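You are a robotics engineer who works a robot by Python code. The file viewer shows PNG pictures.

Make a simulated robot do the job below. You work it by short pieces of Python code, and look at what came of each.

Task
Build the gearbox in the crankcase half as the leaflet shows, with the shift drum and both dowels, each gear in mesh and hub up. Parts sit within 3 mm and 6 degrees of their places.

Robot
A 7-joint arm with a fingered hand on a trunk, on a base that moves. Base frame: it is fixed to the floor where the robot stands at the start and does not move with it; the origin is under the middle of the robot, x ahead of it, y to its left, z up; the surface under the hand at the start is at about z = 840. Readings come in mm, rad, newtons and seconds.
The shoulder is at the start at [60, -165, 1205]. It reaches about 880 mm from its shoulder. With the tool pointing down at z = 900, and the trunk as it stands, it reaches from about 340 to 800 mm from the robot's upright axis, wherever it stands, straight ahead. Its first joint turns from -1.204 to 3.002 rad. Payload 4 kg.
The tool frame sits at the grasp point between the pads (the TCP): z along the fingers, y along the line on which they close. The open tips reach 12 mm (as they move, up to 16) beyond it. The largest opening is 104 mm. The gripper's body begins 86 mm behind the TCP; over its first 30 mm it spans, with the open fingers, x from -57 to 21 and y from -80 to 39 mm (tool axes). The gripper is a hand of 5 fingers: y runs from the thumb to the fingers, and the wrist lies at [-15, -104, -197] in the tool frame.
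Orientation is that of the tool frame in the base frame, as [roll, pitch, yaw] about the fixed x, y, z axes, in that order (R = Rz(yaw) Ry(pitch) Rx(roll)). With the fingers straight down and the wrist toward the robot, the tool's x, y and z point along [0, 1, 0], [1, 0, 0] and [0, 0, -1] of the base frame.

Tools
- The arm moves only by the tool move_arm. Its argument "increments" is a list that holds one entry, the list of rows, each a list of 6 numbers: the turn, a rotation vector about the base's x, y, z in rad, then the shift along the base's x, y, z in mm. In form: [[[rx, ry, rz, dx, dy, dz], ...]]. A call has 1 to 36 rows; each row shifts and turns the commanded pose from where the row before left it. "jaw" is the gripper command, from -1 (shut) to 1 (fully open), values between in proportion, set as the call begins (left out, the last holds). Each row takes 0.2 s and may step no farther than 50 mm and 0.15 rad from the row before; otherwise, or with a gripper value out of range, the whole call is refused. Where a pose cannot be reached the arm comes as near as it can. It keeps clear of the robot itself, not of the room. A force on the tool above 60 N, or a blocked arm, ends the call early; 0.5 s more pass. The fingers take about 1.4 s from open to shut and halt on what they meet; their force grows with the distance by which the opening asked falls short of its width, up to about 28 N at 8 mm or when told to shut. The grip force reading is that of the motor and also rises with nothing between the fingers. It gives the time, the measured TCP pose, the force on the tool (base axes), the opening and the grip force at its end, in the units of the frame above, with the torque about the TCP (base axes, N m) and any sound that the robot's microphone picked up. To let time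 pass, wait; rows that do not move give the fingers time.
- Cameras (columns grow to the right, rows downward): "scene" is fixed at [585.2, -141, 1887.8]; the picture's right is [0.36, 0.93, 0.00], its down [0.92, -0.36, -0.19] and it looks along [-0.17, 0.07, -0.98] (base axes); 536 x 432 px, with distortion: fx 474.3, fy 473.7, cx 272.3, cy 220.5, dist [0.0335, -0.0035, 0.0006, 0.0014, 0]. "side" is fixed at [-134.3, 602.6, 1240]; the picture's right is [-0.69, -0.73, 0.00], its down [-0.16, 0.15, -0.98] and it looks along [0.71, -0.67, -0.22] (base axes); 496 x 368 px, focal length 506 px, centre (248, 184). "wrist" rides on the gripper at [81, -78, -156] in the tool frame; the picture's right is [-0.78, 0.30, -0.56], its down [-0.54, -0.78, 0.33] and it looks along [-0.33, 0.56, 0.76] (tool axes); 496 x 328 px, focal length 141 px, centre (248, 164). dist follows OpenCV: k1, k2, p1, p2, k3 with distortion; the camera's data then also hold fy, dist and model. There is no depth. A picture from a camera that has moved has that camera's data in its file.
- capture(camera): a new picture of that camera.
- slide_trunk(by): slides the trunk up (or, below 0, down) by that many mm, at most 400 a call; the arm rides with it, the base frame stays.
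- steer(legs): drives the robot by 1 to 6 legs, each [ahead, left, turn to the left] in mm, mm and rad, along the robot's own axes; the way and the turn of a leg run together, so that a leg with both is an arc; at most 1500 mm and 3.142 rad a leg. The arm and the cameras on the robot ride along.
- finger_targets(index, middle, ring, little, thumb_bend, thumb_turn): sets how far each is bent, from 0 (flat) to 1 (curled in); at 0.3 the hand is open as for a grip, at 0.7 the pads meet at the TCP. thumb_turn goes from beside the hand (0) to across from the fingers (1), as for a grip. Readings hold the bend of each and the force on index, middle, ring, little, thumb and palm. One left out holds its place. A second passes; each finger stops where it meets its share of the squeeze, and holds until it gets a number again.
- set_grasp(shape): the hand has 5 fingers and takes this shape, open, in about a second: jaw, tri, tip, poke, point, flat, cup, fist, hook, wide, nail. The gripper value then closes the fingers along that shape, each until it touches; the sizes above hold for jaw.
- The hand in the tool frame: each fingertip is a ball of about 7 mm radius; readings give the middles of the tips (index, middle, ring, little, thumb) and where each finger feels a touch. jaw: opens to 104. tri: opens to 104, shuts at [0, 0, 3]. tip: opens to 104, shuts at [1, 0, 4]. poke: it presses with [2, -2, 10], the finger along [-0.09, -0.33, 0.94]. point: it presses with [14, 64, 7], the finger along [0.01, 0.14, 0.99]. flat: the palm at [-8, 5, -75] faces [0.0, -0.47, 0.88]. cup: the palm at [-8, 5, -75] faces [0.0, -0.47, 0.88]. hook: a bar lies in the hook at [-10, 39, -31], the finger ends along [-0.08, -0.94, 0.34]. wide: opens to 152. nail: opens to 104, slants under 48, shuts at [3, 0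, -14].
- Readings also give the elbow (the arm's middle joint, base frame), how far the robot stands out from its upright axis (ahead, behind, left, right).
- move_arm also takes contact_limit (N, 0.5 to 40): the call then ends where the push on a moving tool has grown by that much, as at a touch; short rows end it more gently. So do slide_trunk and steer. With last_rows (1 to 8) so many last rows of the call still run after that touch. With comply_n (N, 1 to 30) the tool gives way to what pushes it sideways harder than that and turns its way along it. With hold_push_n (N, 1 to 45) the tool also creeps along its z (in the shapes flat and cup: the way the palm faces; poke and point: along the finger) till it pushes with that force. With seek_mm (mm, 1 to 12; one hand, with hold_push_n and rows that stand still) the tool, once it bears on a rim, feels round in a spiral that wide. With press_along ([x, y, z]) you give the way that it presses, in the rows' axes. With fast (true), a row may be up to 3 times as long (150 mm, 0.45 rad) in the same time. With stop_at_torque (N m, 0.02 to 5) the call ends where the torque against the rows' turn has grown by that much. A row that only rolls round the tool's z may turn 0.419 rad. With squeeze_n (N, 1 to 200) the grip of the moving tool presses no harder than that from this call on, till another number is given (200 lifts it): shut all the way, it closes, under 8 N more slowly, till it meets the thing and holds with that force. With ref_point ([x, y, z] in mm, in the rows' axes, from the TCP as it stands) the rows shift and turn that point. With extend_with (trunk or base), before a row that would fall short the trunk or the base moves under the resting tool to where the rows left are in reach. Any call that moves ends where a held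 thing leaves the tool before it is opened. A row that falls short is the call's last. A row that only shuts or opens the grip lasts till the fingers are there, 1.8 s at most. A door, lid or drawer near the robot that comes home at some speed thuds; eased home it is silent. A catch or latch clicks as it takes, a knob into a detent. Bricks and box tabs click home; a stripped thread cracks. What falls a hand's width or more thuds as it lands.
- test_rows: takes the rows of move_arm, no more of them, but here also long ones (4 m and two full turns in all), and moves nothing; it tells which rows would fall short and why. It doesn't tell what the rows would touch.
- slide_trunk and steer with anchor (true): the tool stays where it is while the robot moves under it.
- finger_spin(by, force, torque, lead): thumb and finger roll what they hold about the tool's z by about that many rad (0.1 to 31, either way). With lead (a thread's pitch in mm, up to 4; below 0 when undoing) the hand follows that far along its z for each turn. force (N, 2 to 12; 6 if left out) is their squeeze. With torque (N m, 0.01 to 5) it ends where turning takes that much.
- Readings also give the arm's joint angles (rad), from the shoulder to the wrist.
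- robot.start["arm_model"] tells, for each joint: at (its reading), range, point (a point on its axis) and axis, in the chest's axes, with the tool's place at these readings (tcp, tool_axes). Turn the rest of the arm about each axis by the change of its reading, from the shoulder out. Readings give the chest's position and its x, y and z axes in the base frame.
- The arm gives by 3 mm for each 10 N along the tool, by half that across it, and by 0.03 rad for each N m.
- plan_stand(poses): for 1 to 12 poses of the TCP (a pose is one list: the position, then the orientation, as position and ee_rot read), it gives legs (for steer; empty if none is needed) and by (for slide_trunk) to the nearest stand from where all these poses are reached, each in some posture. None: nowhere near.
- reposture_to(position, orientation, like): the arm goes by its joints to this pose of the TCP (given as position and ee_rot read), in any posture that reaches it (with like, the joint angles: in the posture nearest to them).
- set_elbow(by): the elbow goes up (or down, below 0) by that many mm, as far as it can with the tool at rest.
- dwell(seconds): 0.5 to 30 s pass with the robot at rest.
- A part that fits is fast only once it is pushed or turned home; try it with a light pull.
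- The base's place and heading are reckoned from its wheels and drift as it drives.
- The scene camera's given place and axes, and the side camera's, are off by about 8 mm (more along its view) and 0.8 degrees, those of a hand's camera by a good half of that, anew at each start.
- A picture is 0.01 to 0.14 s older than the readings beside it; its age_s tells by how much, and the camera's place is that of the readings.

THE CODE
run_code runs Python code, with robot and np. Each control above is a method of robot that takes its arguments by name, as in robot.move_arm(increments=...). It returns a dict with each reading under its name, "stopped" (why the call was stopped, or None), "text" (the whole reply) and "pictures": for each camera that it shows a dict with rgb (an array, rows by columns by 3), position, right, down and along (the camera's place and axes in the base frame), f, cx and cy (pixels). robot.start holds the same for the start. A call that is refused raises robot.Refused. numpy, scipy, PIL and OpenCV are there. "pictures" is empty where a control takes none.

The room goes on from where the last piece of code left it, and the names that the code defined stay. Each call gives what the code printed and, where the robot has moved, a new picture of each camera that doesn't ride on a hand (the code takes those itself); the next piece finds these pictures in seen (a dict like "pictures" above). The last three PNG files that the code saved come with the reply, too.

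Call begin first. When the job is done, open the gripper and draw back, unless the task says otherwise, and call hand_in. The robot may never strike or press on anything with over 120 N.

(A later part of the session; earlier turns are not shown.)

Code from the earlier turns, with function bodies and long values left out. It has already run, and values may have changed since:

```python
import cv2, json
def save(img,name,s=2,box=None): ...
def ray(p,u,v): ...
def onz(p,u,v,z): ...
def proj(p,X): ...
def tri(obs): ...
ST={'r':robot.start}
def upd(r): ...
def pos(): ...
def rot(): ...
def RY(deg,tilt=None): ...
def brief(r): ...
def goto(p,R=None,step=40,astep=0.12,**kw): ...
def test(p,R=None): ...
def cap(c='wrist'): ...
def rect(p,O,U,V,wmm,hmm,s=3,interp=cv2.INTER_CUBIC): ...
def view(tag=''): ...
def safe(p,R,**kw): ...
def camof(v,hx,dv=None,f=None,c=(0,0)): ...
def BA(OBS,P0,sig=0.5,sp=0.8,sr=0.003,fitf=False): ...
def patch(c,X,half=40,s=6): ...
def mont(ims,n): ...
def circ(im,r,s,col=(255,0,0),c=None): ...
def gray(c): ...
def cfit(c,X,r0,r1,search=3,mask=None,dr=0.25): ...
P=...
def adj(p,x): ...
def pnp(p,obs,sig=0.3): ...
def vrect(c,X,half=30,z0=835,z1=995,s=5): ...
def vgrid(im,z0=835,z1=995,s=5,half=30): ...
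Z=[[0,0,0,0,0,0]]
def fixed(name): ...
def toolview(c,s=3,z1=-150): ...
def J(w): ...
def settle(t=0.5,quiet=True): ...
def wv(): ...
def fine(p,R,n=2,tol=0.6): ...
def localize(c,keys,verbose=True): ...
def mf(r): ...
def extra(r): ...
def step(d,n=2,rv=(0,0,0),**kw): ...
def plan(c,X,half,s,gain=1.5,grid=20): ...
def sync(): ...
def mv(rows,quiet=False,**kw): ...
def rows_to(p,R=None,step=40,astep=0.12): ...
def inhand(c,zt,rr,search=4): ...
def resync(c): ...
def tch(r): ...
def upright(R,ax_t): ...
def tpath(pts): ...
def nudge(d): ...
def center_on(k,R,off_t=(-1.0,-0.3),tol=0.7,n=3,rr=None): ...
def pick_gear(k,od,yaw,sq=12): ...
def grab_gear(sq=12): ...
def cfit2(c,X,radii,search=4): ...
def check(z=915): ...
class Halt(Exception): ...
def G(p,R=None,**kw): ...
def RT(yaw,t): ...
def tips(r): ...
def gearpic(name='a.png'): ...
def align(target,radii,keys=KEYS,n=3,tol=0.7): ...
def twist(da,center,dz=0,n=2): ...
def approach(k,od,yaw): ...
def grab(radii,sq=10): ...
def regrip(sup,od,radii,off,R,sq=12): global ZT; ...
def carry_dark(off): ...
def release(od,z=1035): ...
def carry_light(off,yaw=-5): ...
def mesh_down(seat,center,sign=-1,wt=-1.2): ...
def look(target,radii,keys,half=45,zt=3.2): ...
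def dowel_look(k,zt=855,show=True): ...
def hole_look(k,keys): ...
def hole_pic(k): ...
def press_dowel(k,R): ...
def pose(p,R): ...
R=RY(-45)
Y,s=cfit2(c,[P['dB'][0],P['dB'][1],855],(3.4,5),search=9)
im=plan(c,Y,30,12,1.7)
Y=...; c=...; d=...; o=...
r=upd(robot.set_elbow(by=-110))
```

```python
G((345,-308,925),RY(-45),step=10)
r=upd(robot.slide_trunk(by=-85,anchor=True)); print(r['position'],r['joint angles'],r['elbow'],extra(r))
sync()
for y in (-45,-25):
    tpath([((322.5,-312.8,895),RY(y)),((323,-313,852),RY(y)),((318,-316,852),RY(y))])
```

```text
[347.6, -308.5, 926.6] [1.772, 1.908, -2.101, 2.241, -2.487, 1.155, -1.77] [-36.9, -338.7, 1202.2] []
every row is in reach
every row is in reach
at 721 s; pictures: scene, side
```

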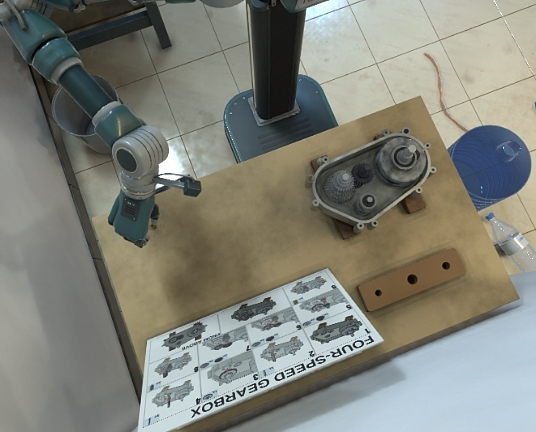

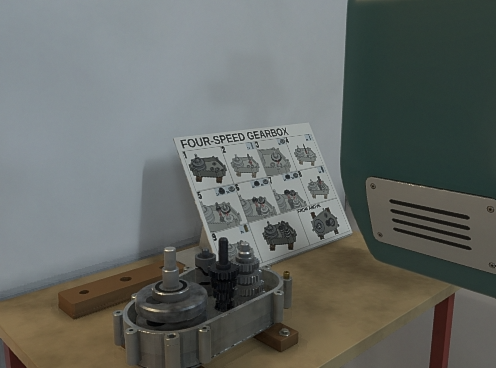

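```python
G((322.5,-312.5,895),R,step=12); G((322.5,-312.5,878),R,step=9)
c,Y,o=dowel_look('dB',show=False)
d=R.apply([o[0]-0.6,o[1]+0.7,0]); dz=856.6-c['tcp'][2]
assert np.abs(d).max()<5
r=mv([[0,0,0,d[0]*0.4,d[1]*0.4,dz/5]]*2+[[0,0,0,0,0,dz/5]]*3+Z,contact_limit=2.5); print(r['joint angles'])
c,Y,o=dowel_look('dB',show=False)
for i in range(2):
    d=R.apply([o[0]-0.6,o[1]+0.7,0]); d[2]=856.6-c['tcp'][2]
    if np.abs(d).max()<0.9 or np.abs(d).max()>4: break
    nudge(d*0.7); c,Y,o=dowel_look('dB',show=False)
im=plan(c,Y,30,12,1.7); circ(im,5,12); save(im,'w.png',1)
```

```text
dowel [ 321.8 -312.7  855. ] 0.57 tcp [ 321.3 -312.5  878.7] tool [ 0.3  0.5 23.7] [-0.5, 18.7, 3.6] [0.4, -19.8, 2.4]
[321.4, -314.1, 856.1] [-3.141, -0.001, 0.786] F [-0.2  0.   0.4] T [0.0, 0.02, -0.01] w 25.0 ff [0.0, 0.1, 0.0, 0.0, 0.0, 0.0] []
[1.656, 1.864, -2.292, 2.166, -2.745, 0.962, -1.527]
dowel [ 321.4 -312.9  855. ] 0.59 tcp [ 321.  -313.8  855.8] tool [ 1.  -0.4  0.8] [-0.5, 18.7, 3.6] [0.4, -19.8, 2.4]
at 726 s; pictures: scene, side, w.png
```

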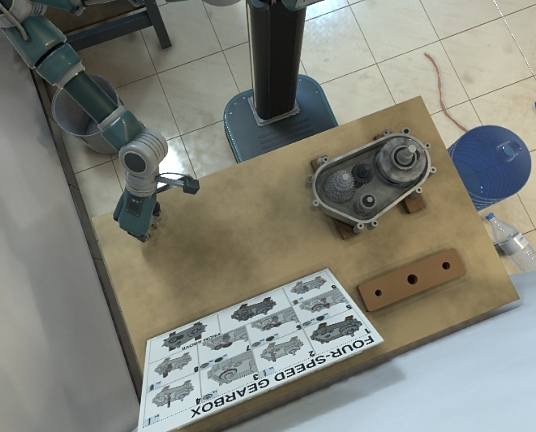

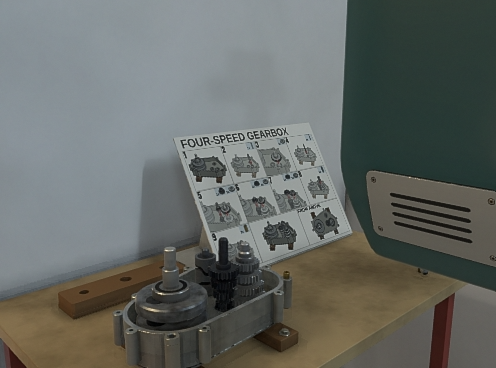

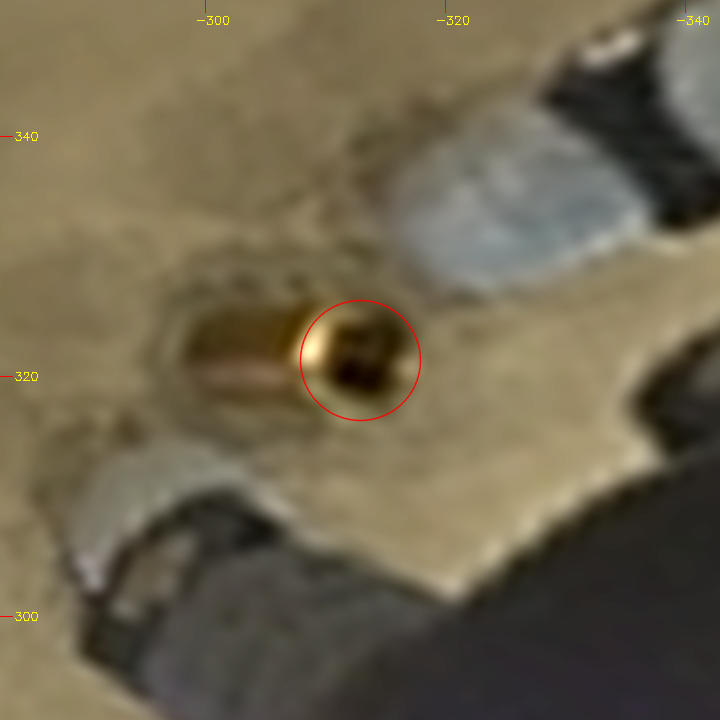

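```python
r=mv(Z*6,jaw=-1,squeeze_n=4); print(r['fingertips'][0],r['fingertips'][4],tch(r))
r=mv([[0,0,0,0,0,3]]*4+Z*3); print(r['fingertips'][0],r['fingertips'][4],tch(r))
c=wv(); Y,s=cfit2(c,c['tcp']+[0,0,-1.3],(3.4,),search=2.5); print(c['R'].inv().apply(Y-c['tcp']),s)
save(vgrid(vrect(c,c['tcp'],30,830,890,12),830,890,12,30),'a.png',1)
G((345,-300,900),R,step=10)
r=upd(robot.slide_trunk(by=70)); print(r['position'],r['finger forces'],r['joint angles'],extra(r))
sync()
tpath([((420,-150,1000),RY(-45)),((420,60,1045),RY(-60)),((350,277,1045),RY(-120)),((342,277,930),RY(-120))])
```

```text
[321.5, -314.1, 856.1] [-3.141, -0.001, 0.786] F [ 0.1 -0.1  0.2] T [0.0, -0.01, 0.01] w 8.0 ff [3.1, 0.0, 0.0, 0.0, 3.1, 0.0] []
[0.7, 10.7, 4.2] [-1.0, -10.5, 3.8] ['touch: [[0.7, 6.0, 3.6], -, -, -, [-0.5, -3.8, 3.5]]']
[321.7, -313.6, 868.7] [-3.141, -0.001, 0.786] F [-0.1 -0.2 -0.2] T [-0.01, 0.0, -0.04] w 8.0 ff [3.0, 0.0, 0.0, 0.0, 3.1, 0.0] []
[0.7, 10.7, 4.2] [-1.0, -10.5, 3.8] ['touch: [[0.8, 7.2, 3.9], -, -, -, [-0.7, -3.9, 2.5]]']
[0.4 1.  1.3] 0.6519259231681688
[344.2, -301.3, 968.6] [3.3, 0.0, 0.0, 0.0, 3.3, 0.1] [1.669, 1.854, -2.145, 2.227, -2.601, 1.082, -1.621] []
every row is in reach
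at 733 s; pictures: scene, side, a.png
```

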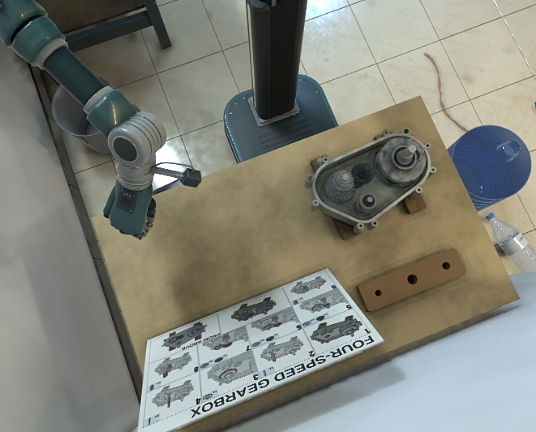

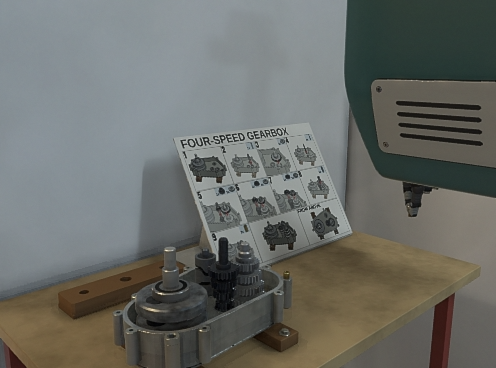

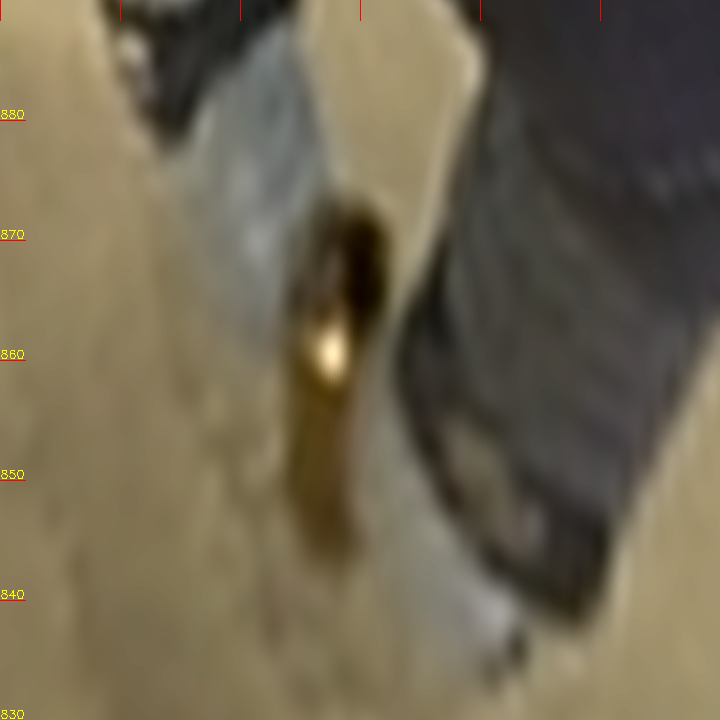

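```python
DOFF=np.array([0.4,1.0,0])
G((420,-150,1000),RY(-45),step=25)
G((420,60,1050),RY(-60),step=25)
R=RY(-122)
tp=np.r_[P['dh2'][:2],1050]-R.apply(DOFF)
G(tp,R,step=20,astep=0.1)
G(tp-[0,0,55],R,step=12,quiet=False); print(ST['r']['joint angles'],ST['r']['elbow'])
settle(); c=wv(); print(c['tcp'])
localize(c,['dh2','k0','k2','k1'])
save(c['rgb'],'w.png',3,(0,0,400,328))
d=fixed('side'); save(vgrid(vrect(d,[401,234,0],100,880,1060,5),880,1060,5,100),'a.png',1)
```

```text
[343.9, 279.6, 994.9] [3.138, 0.001, -0.559] F [-0.4  0.  -0.7] T [0.0, 0.02, 0.02] w 5.5 ff [3.2, 0.0, 0.0, 0.0, 3.1, 0.0] []
[1.395, -0.161, -1.751, 1.459, -1.339, 1.927, 0.67] [386.3, 61.5, 1249.3]
[343.  280.1 995.5]
   dh2 [1.4 0.8] 0.258
   k0 [0.3 0.1] 0.21
   k2 [-0.1  0.2] 0.311
   k1 [-0.1 -0.1] 0.19
at 744 s; pictures: scene, side, w.png, a.png
```

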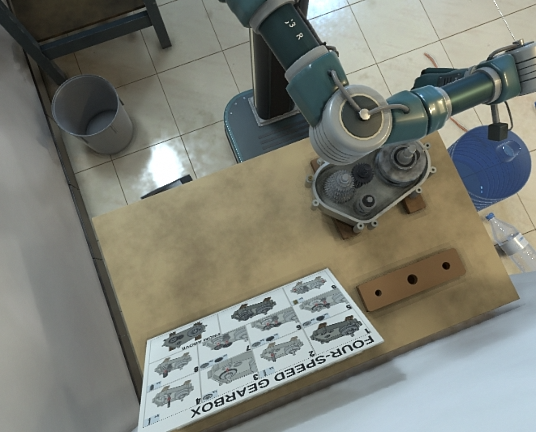

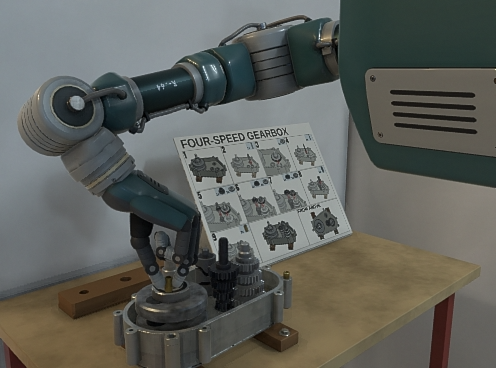

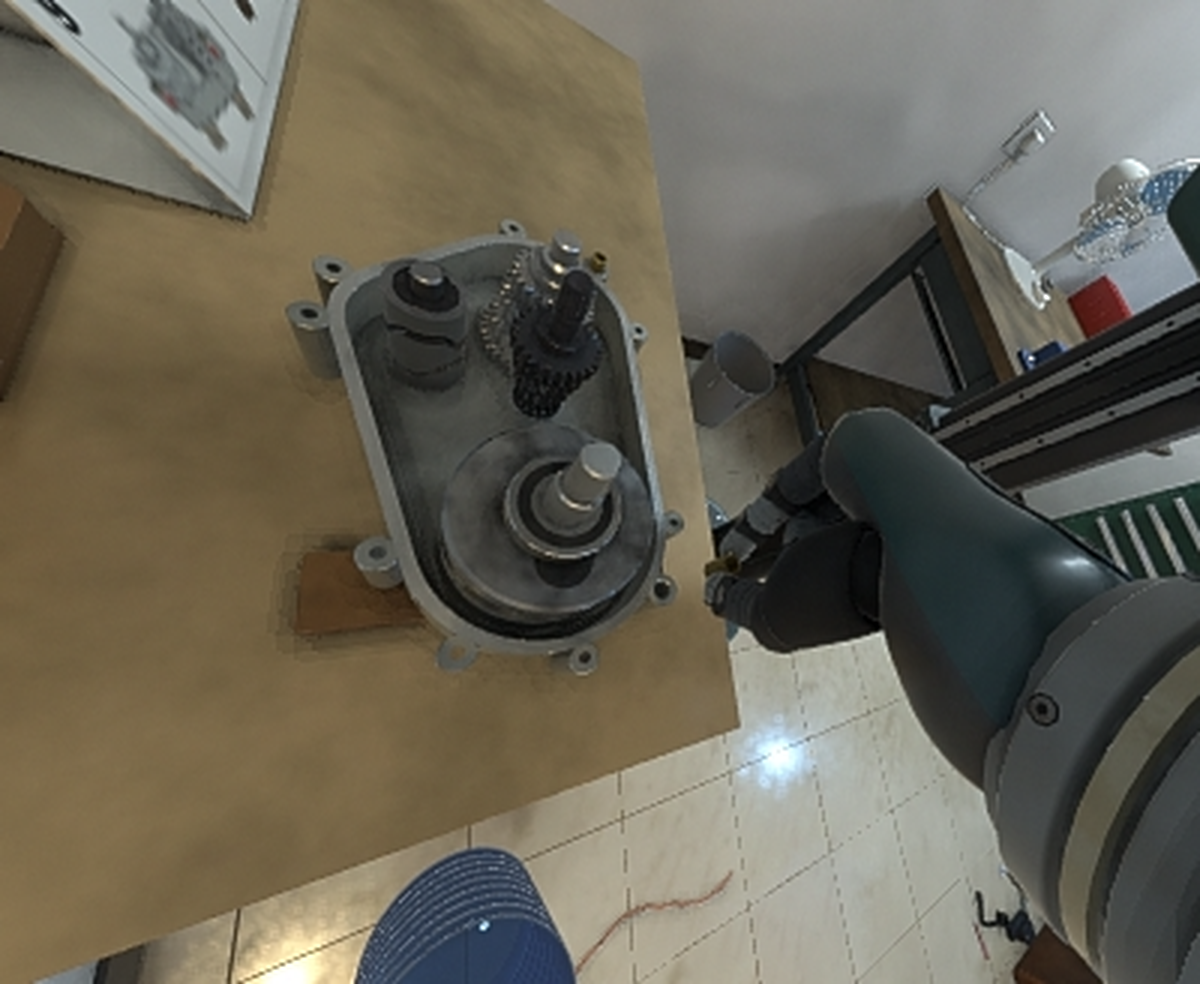

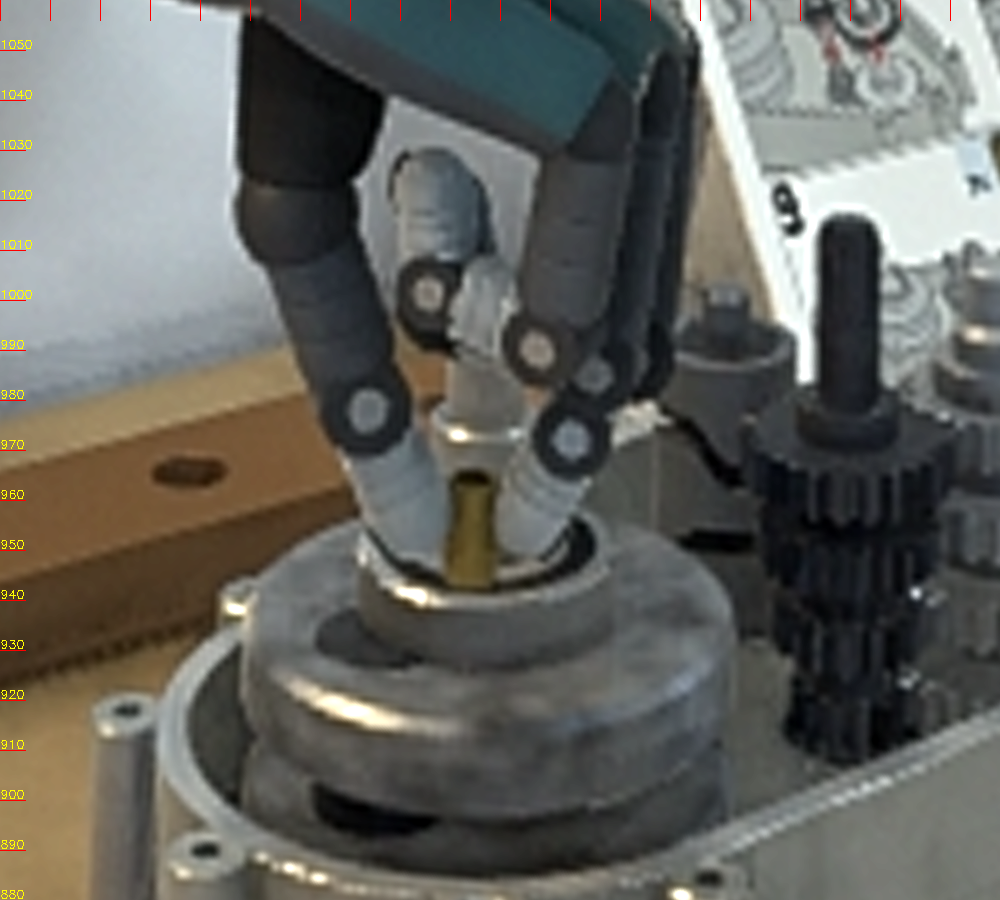

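```python
G(np.r_[tp[:2],950],R,step=9)
settle(); c=wv(); print(c['tcp']); offs=localize(c,['dh2','k0','k2','k1'])
H,s=cfit2(c,P['dh2'],(5.6,9.5),search=3); print('hole',H,s)
Y,s=cfit2(c,c['tcp']+c['R'].apply(DOFF)+[0,0,-1.3],(3.4,),search=2); print('dowel',Y,s,c['R'].inv().apply(Y-c['tcp']))
im=plan(c,H,25,14,1.7); circ(im,5.6,14); circ(im,9.5,14); save(im,'w.png',1)
hole_pic('dh2')
```

```text
[342.1 278.9 951.3]
   dh2 [ 0.  -0.1] 0.112
   k0 [-1.5 -1.3] 0.201
   k2 [-0.7 -1.6] 0.365
   k1 [-1.4 -2. ] 0.203
hole [341.5 276.8 917.6] 0.36848257751960134
dowel [342.2 278.  950. ] 0.7334905715875679 [0.7 0.7 1.3]
at 746 s; pictures: scene, side, w.png, a.png
```

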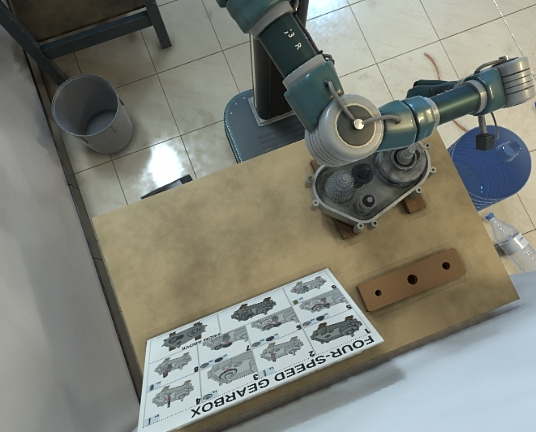

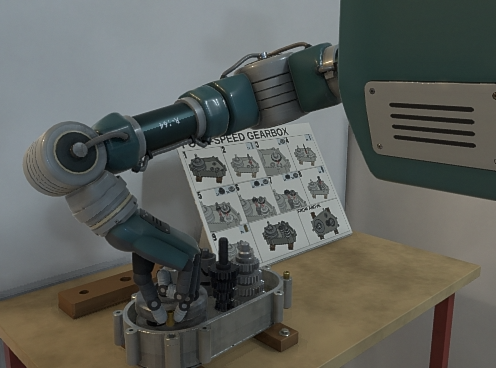

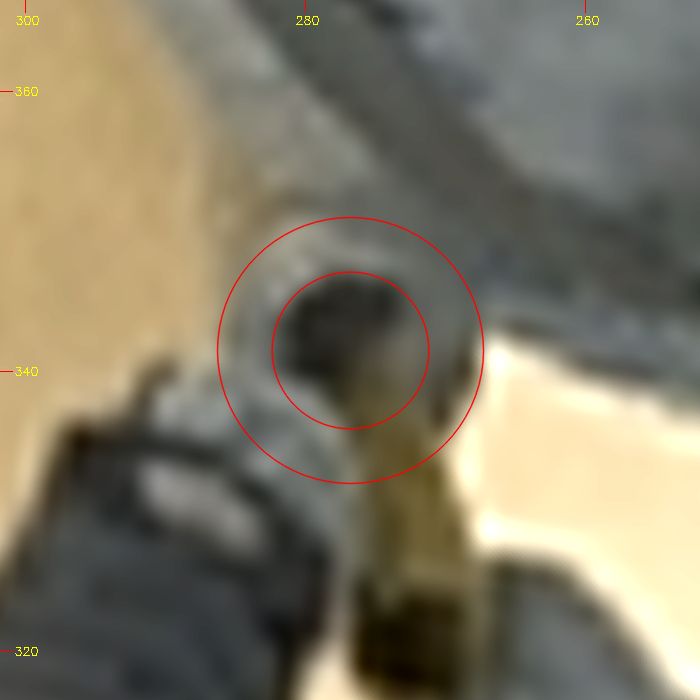

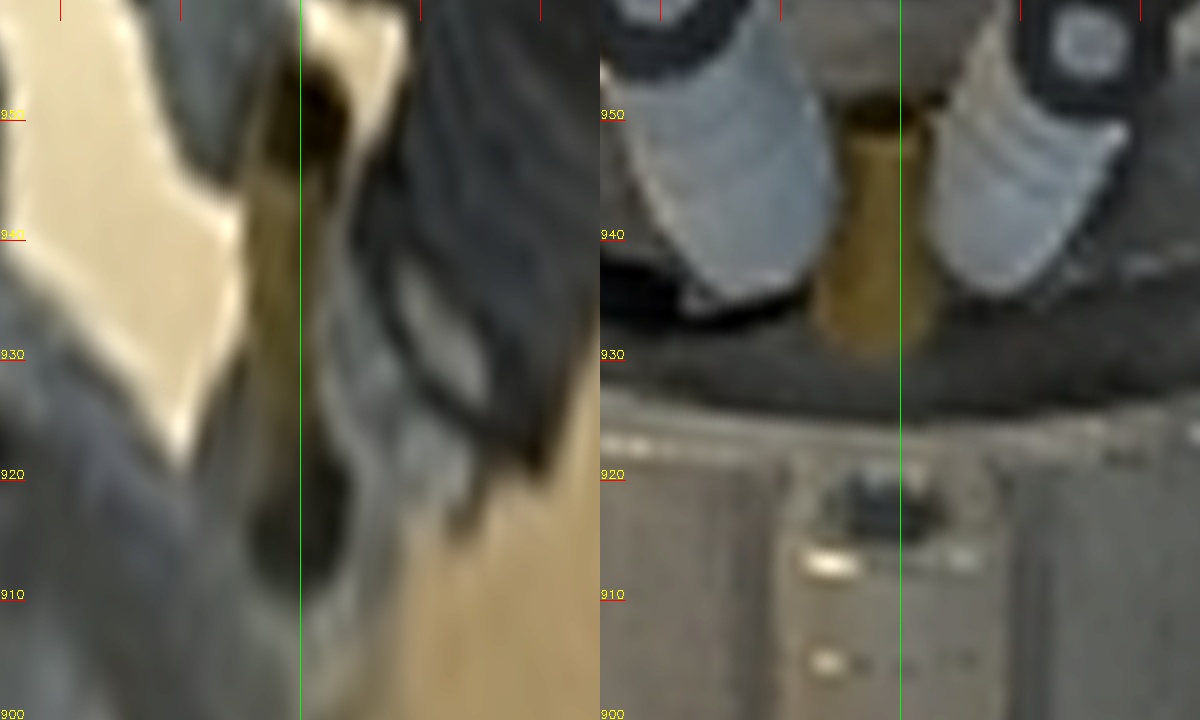

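```python
r=mv([[0,0,0,-0.3,-0.5,-2.8]]*2+[[0,0,0,0,0,-2.8]]*2+Z)
hole_pic('dh2')
c=wv(); offs=localize(c,['k0','k2','k1'],False)
Y,s=cfit2(c,c['tcp']+c['R'].apply(DOFF)+[0,0,-1.3],(3.4,),search=2); print('dowel',Y,np.round(offs,1).tolist(),Y[:2]-offs.mean(0))
```

```text
[342.2, 278.0, 939.0] [3.136, 0.001, -0.559] F [ 0.1  0.  -0.8] T [0.01, -0.04, 0.0] w 5.1 ff [2.6, 0.0, 0.0, 0.0, 2.6, 0.1] []
dowel [342.2 277.1 938.6] [[-1.1, -1.2], [-0.7, -1.3], [-1.1, -1.5]] [343.2 278.5]
at 748 s; pictures: scene, side, a.png
```

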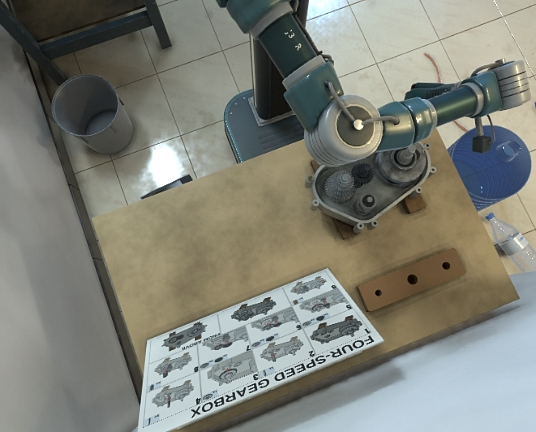

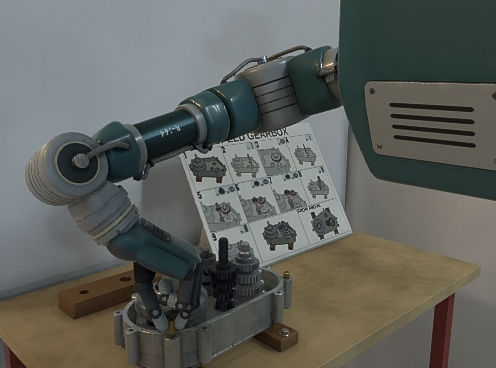

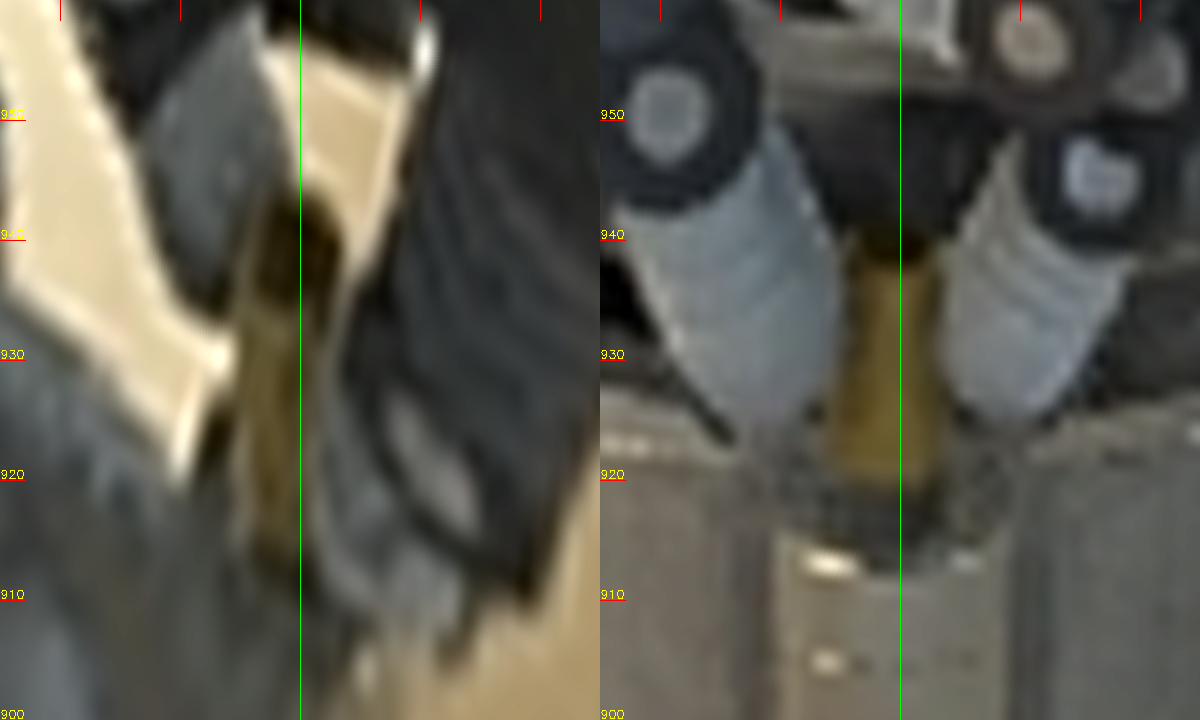

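```python
r=mv([[0,0,0,0,0,-1]]*9+Z,contact_limit=2.5); print(tch(r))
hole_pic('dh2')
```

```text
[341.7, 277.6, 930.6] [3.138, 0.001, -0.559] F [0.1 1.1 1.4] T [0.02, -0.03, -0.01] w 5.1 ff [2.5, 0.1, 0.1, 0.0, 2.7, 0.0] []
['touch: [[1.4, 5.6, 3.6], -, -, -, [0.8, -4.3, 3.0]]']
at 750 s; pictures: scene, side, a.png
```

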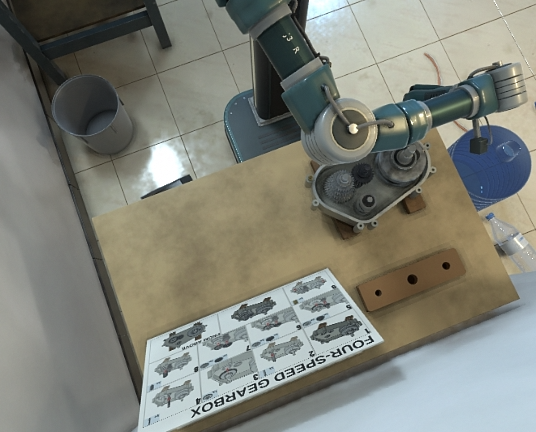

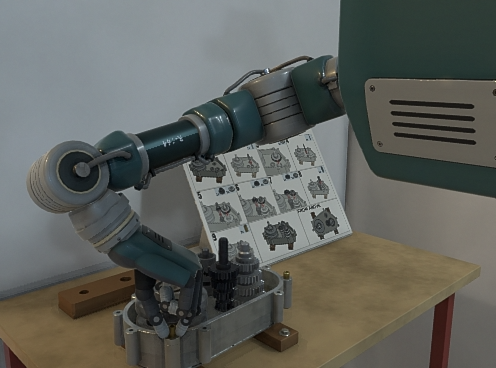

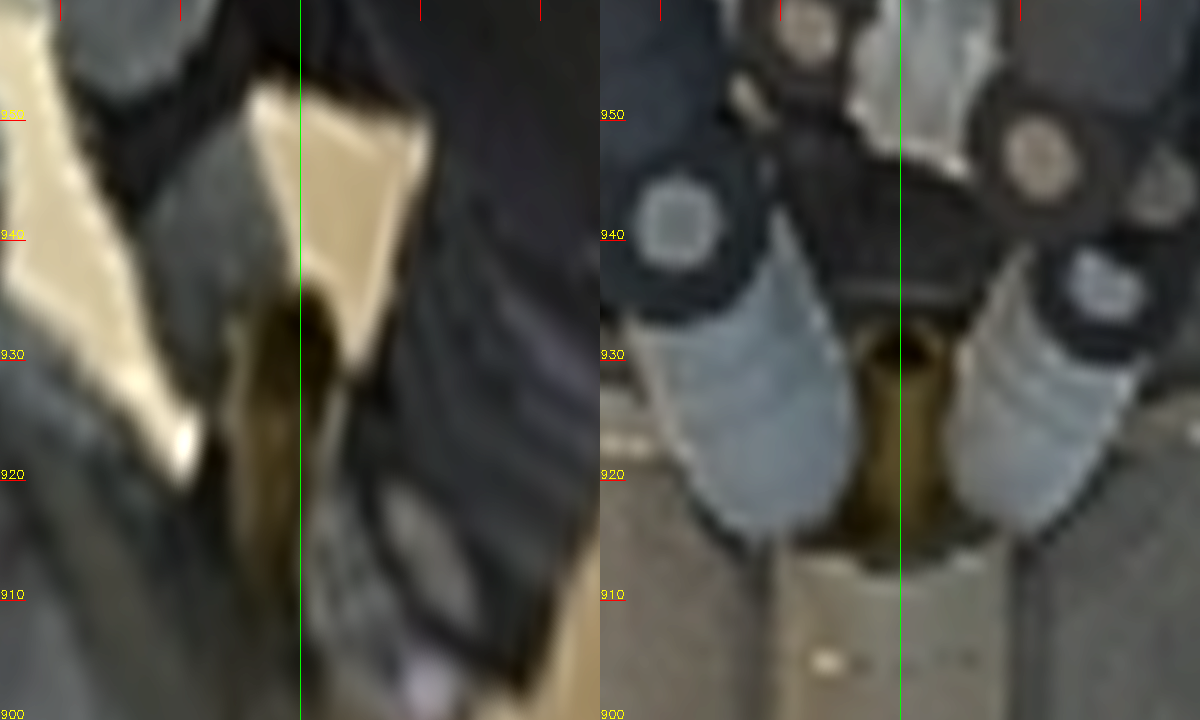

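```python
r=mv(Z*3,jaw=J(20))
r=mv([[0,0,0,0,0,5]]*5+Z)
hole_pic('dh2')
```

```text
[341.8, 277.5, 930.7] [3.138, 0.001, -0.559] F [-0.1 -0.1  0.1] T [-0.02, 0.02, 0.01] w 18.0 ff [0.0, 0.0, 0.1, 0.1, 0.1, 0.1] []
[341.2, 277.1, 956.4] [3.138, 0.001, -0.559] F [-0.1  0.  -0.7] T [0.03, 0.0, 0.0] w 18.0 ff [0.0, 0.0, 0.0, 0.0, 0.0, 0.0] []
at 754 s; pictures: scene, side, a.png
```

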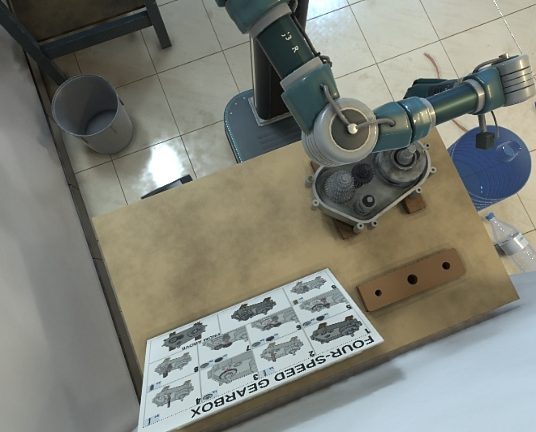

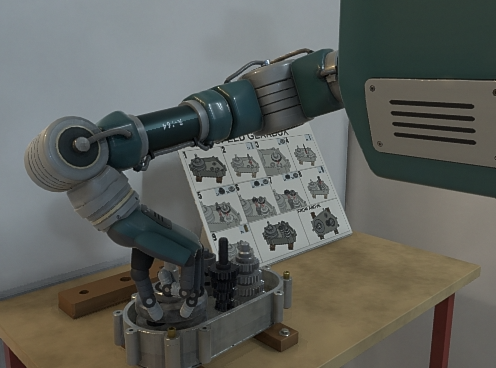

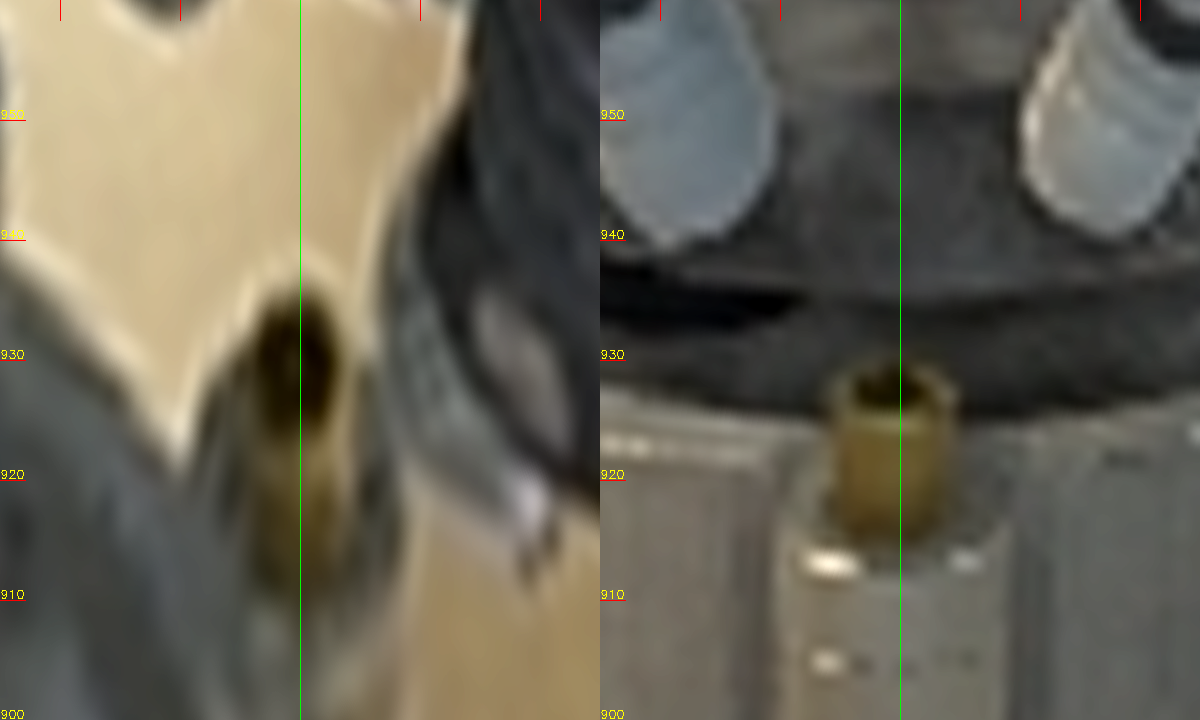

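```python
sync()
P['dh2'][:2]=[342.3,277.2]
press_dowel('dh2',RY(-122))
sync()
G((pos()[0],pos()[1],1060),None,step=20)
```

```text
[-0.5 17.6  3.7]
[353.7 291.5 950.9] [352.7 292.  952. ]
[351.8, 291.7, 941.7] [3.136, 0.001, -0.559] F [-1.  0.  0.] T [0.03, -0.03, -0.04] w 18.0 ff [0.3, 0.1, 0.1, 0.0, 0.0, 0.0] ['stopped in row 8: the force on the tool changed by as much as was asked; the commanded pose now lies on the ro']
[]
[353.2, 292.5, 941.9] [ 0.1 -0.3  1.6] 19.3 []
['touch: [[3.6, 17.6, 12.0], -, -, -, -]']
[353.2, 292.2, 942.1] [ 0.  -0.3  2.5] 20.6 []
['touch: [[2.4, 18.2, 11.1], -, -, -, -]']
[353.1, 292.0, 942.4] [ 0.7 -0.3  6.1] 17.9 []
['touch: [[3.3, 18.8, 12.3], -, -, -, -]']
[352.9, 291.8, 941.6] [ 0.4 -0.4  7.9] 21.3 []
['touch: [[2.6, 18.1, 11.2], -, -, -, -]']
[353.2, 291.1, 941.2] [ 0.7 -0.2 10.1] 16.2 []
['touch: [[3.6, 18.8, 12.5], -, -, -, -]']
[352.3, 292.4, 963.9] [3.138, 0.002, -0.557] F [ 0.1  0.4 -0.3] T [0.02, 0.01, -0.01] w 19.5 ff [0.1, 0.1, 0.0, 0.1, 0.1, 0.0] []
at 767 s; pictures: scene, side, b.png, a.png
```

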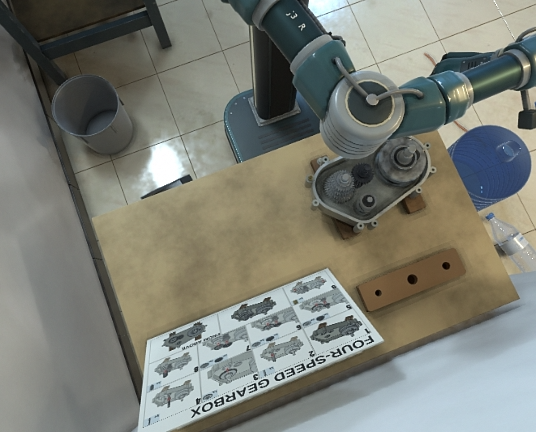

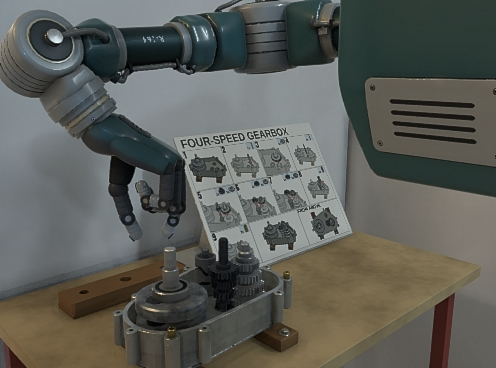

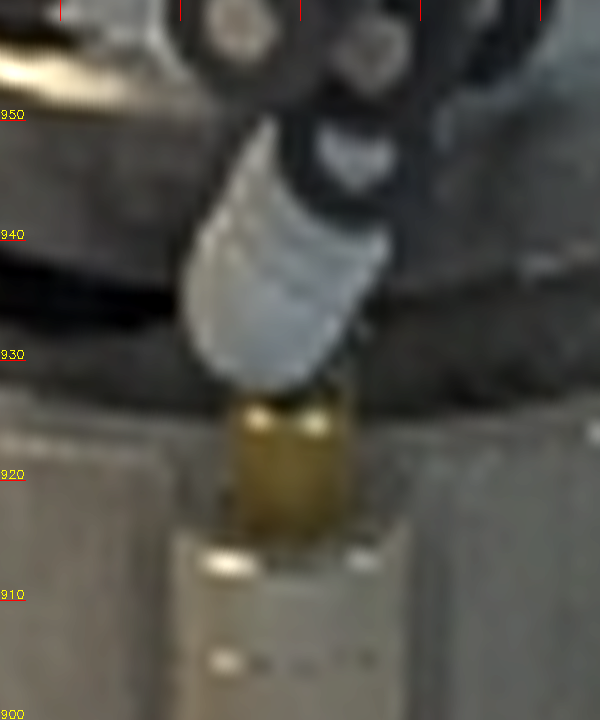

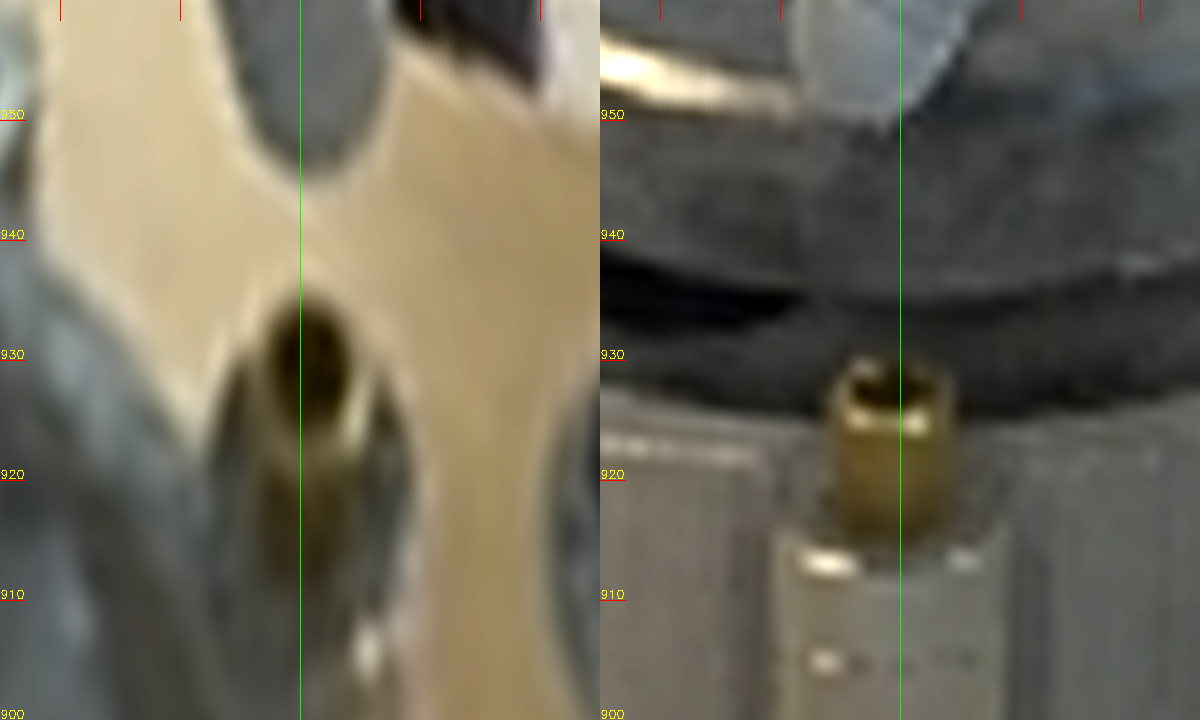

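```python
def overlay(c,X,half=60,z0=875,z1=1005,s=7,cyl=()):
    im=np.clip(vrect(c,X,half,z0,z1,s)*1.9,0,255).astype(np.uint8)
    d=np.array(X)[:2]-np.array(c['position'])[:2]; d/=np.linalg.norm(d); U=np.array([d[1],-d[0],0]); n=np.r_[d,0]
    o=np.array(c['position'])
    for (cx,cy),r,z in cyl:
        th=np.linspace(0,2*np.pi,60); Q=np.c_[cx+r*np.cos(th),cy+r*np.sin(th),np.full(60,z)]
        t=((np.r_[X[:2],0]-o)@n)/((Q-o)@n); Q2=o+(Q-o)*t[:,None]
        u=((Q2-np.r_[X[:2],0])@U+half)*s; v=(z1-Q2[:,2])*s
        near=((Q[:,:2]-[cx,cy])@d)<0
        for a,b,k in zip(u,v,near):
            if k: cv2.circle(im,(int(a),int(b)),1,(255,60,60),-1)
    return im
b1=P['b1'][:2];b2=P['b2'][:2]
cyl=[(b1,r,898+18*i) for i,r in enumerate((33,29.25,25.5,21.75))]+[(b2,r,898+18*i) for i,r in enumerate((12,15.75,19.5,23.25))]
G((380,170,1050),RY(-110),step=30)
G((385,130,1040),RY(-135),step=30)
settle(); c1=wv()
G((420,110,1050),RY(-60),step=30); G((500,130,1030),RY(0),step=30); G((505,110,1000),RY(45),step=20)
settle(); c2=wv(); d=fixed('side')
M0=np.array([401.6,121,0])
save(overlay(c1,M0,cyl=cyl),'a.png',1); save(overlay(c2,M0,cyl=cyl),'b.png',1); save(overlay(d,M0,cyl=cyl),'c.png',1)
```

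```text
at 778 s; pictures: scene, side, a.png, b.png, c.png
```

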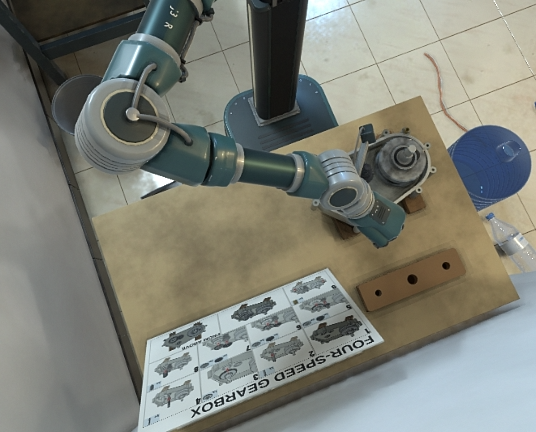

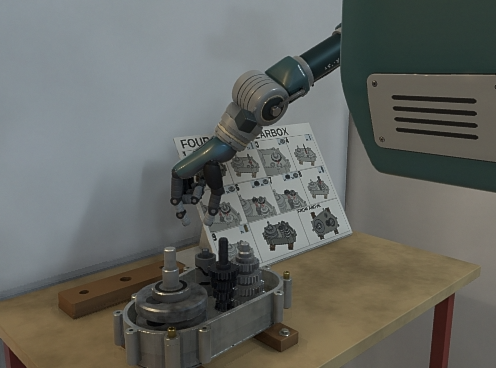

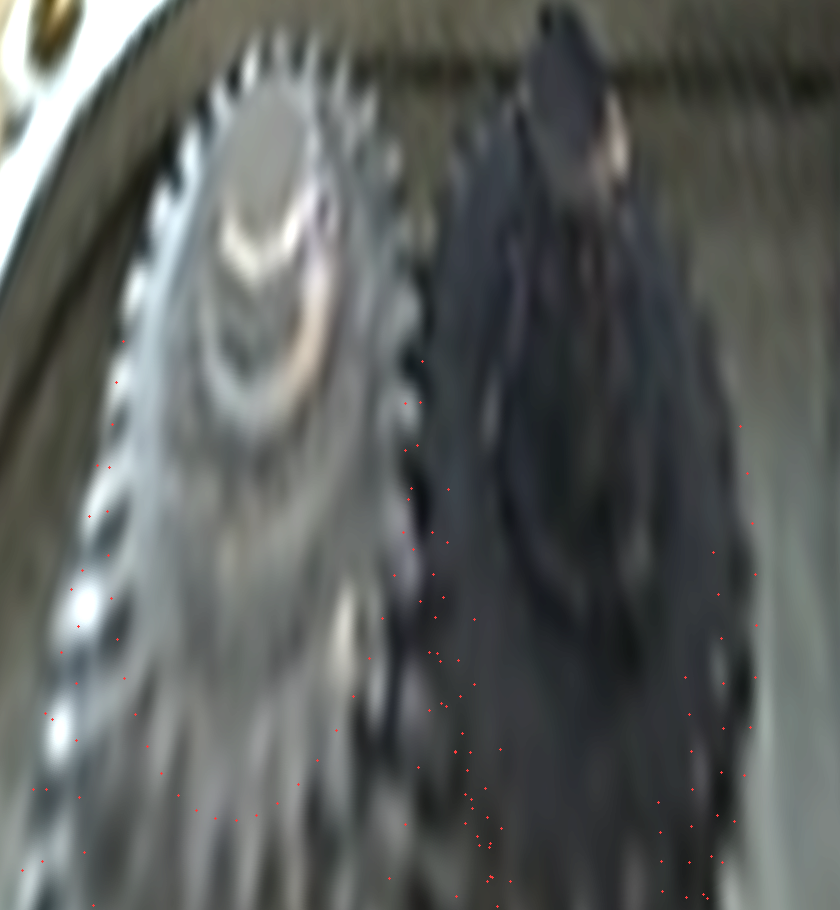

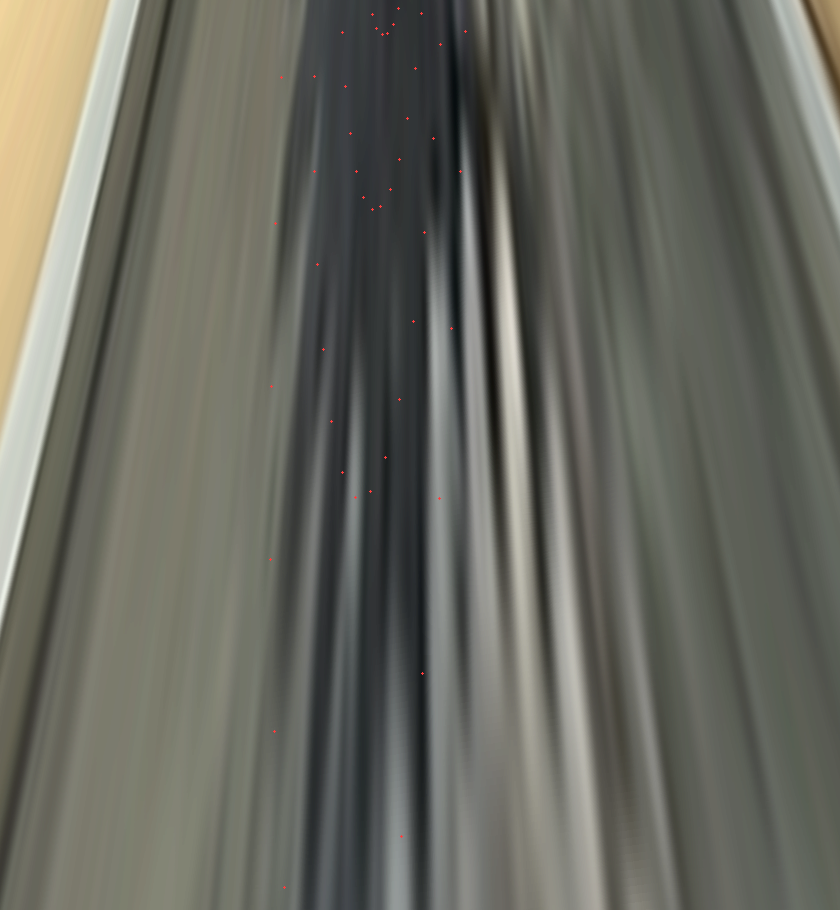

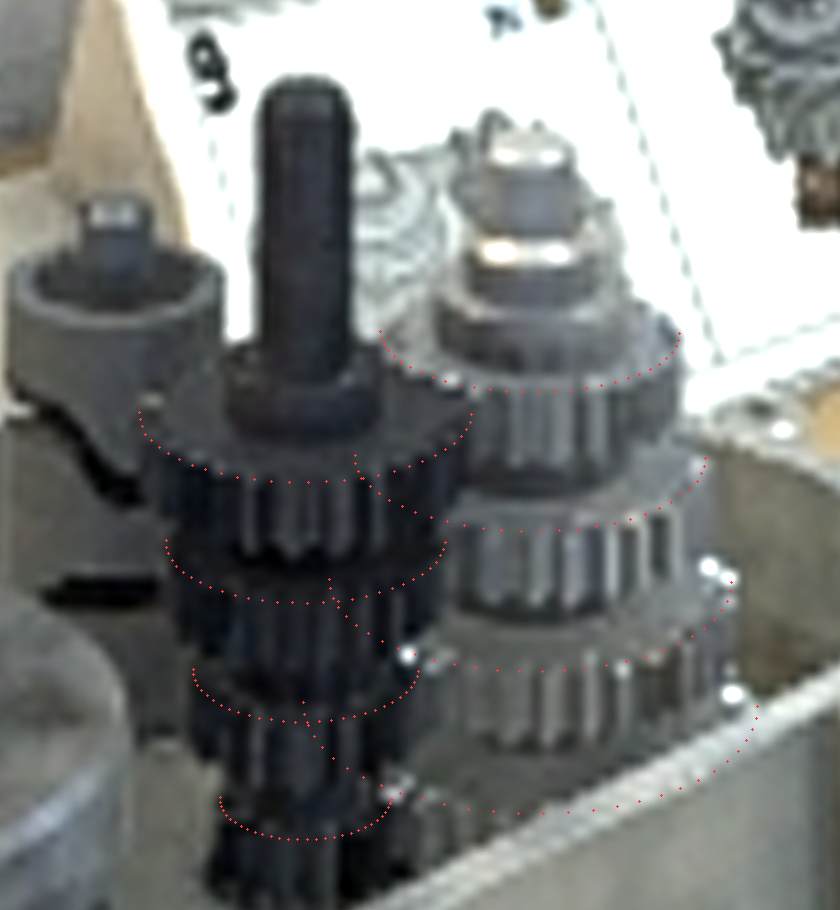

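```python
print(pos())
try:
    G((505,110,1080),RY(30))
    print(pos())
except Exception as e:
    print('ERR',repr(e))
```

```text
[507.  108.9 999. ]
[ 508.4  108.4 1079. ]
at 779 s; pictures: scene, side
```

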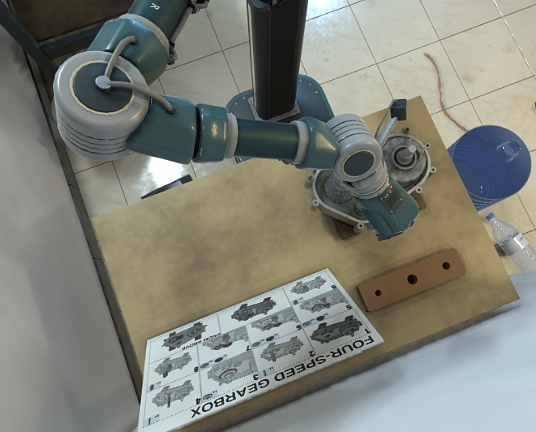

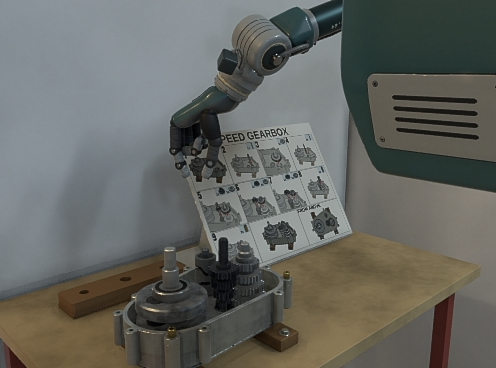

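```python
try:
    G((430,0,1120),RY(-20))
    print(pos())
except Exception as e:
    print('ERR',repr(e))
r=robot.set_grasp(shape='jaw'); print(r['text'][:600])
```

```text
[ 431.4   -1.3 1120.4]
time: 782.1
position: [431.6, -0.9, 1120.2]
ee_rot: [-3.138, -0.002, 1.225]
ft_force: [1.2, -0.3, -0.2]
ft_torque: [0.0, 0.0, 0.03]
grip_width: 93.9
gripper_force: 0.1
shape: jaw
bend: [0.32, 0.35, 0.36, 0.42, 0.34, 0.98]
finger forces: [0.1, 0.1, 0.0, 0.0, 0.0, 0.0]
fingertips: [[5.3, 55.5, 4.5], [-10.6, 51.3, 3.9], [-27.7, 50.9, 1.9], [-43.8, 46.5, -13.2], [0.1, -58.0, 2.1]]
joint angles: [2.082, 0.948, -2.073, 2.424, -2.075, 1.45, -1.285]
elbow: [249.9, -279.4, 1401.8]
trunk travel left (down, up): [-800.0, 110.0]
robot x, y, heading: [1.1, 152.8, -0.004]
stands out: [502.0, 240.0, 240.0, 5
at 782 s; pictures: scene, side
```

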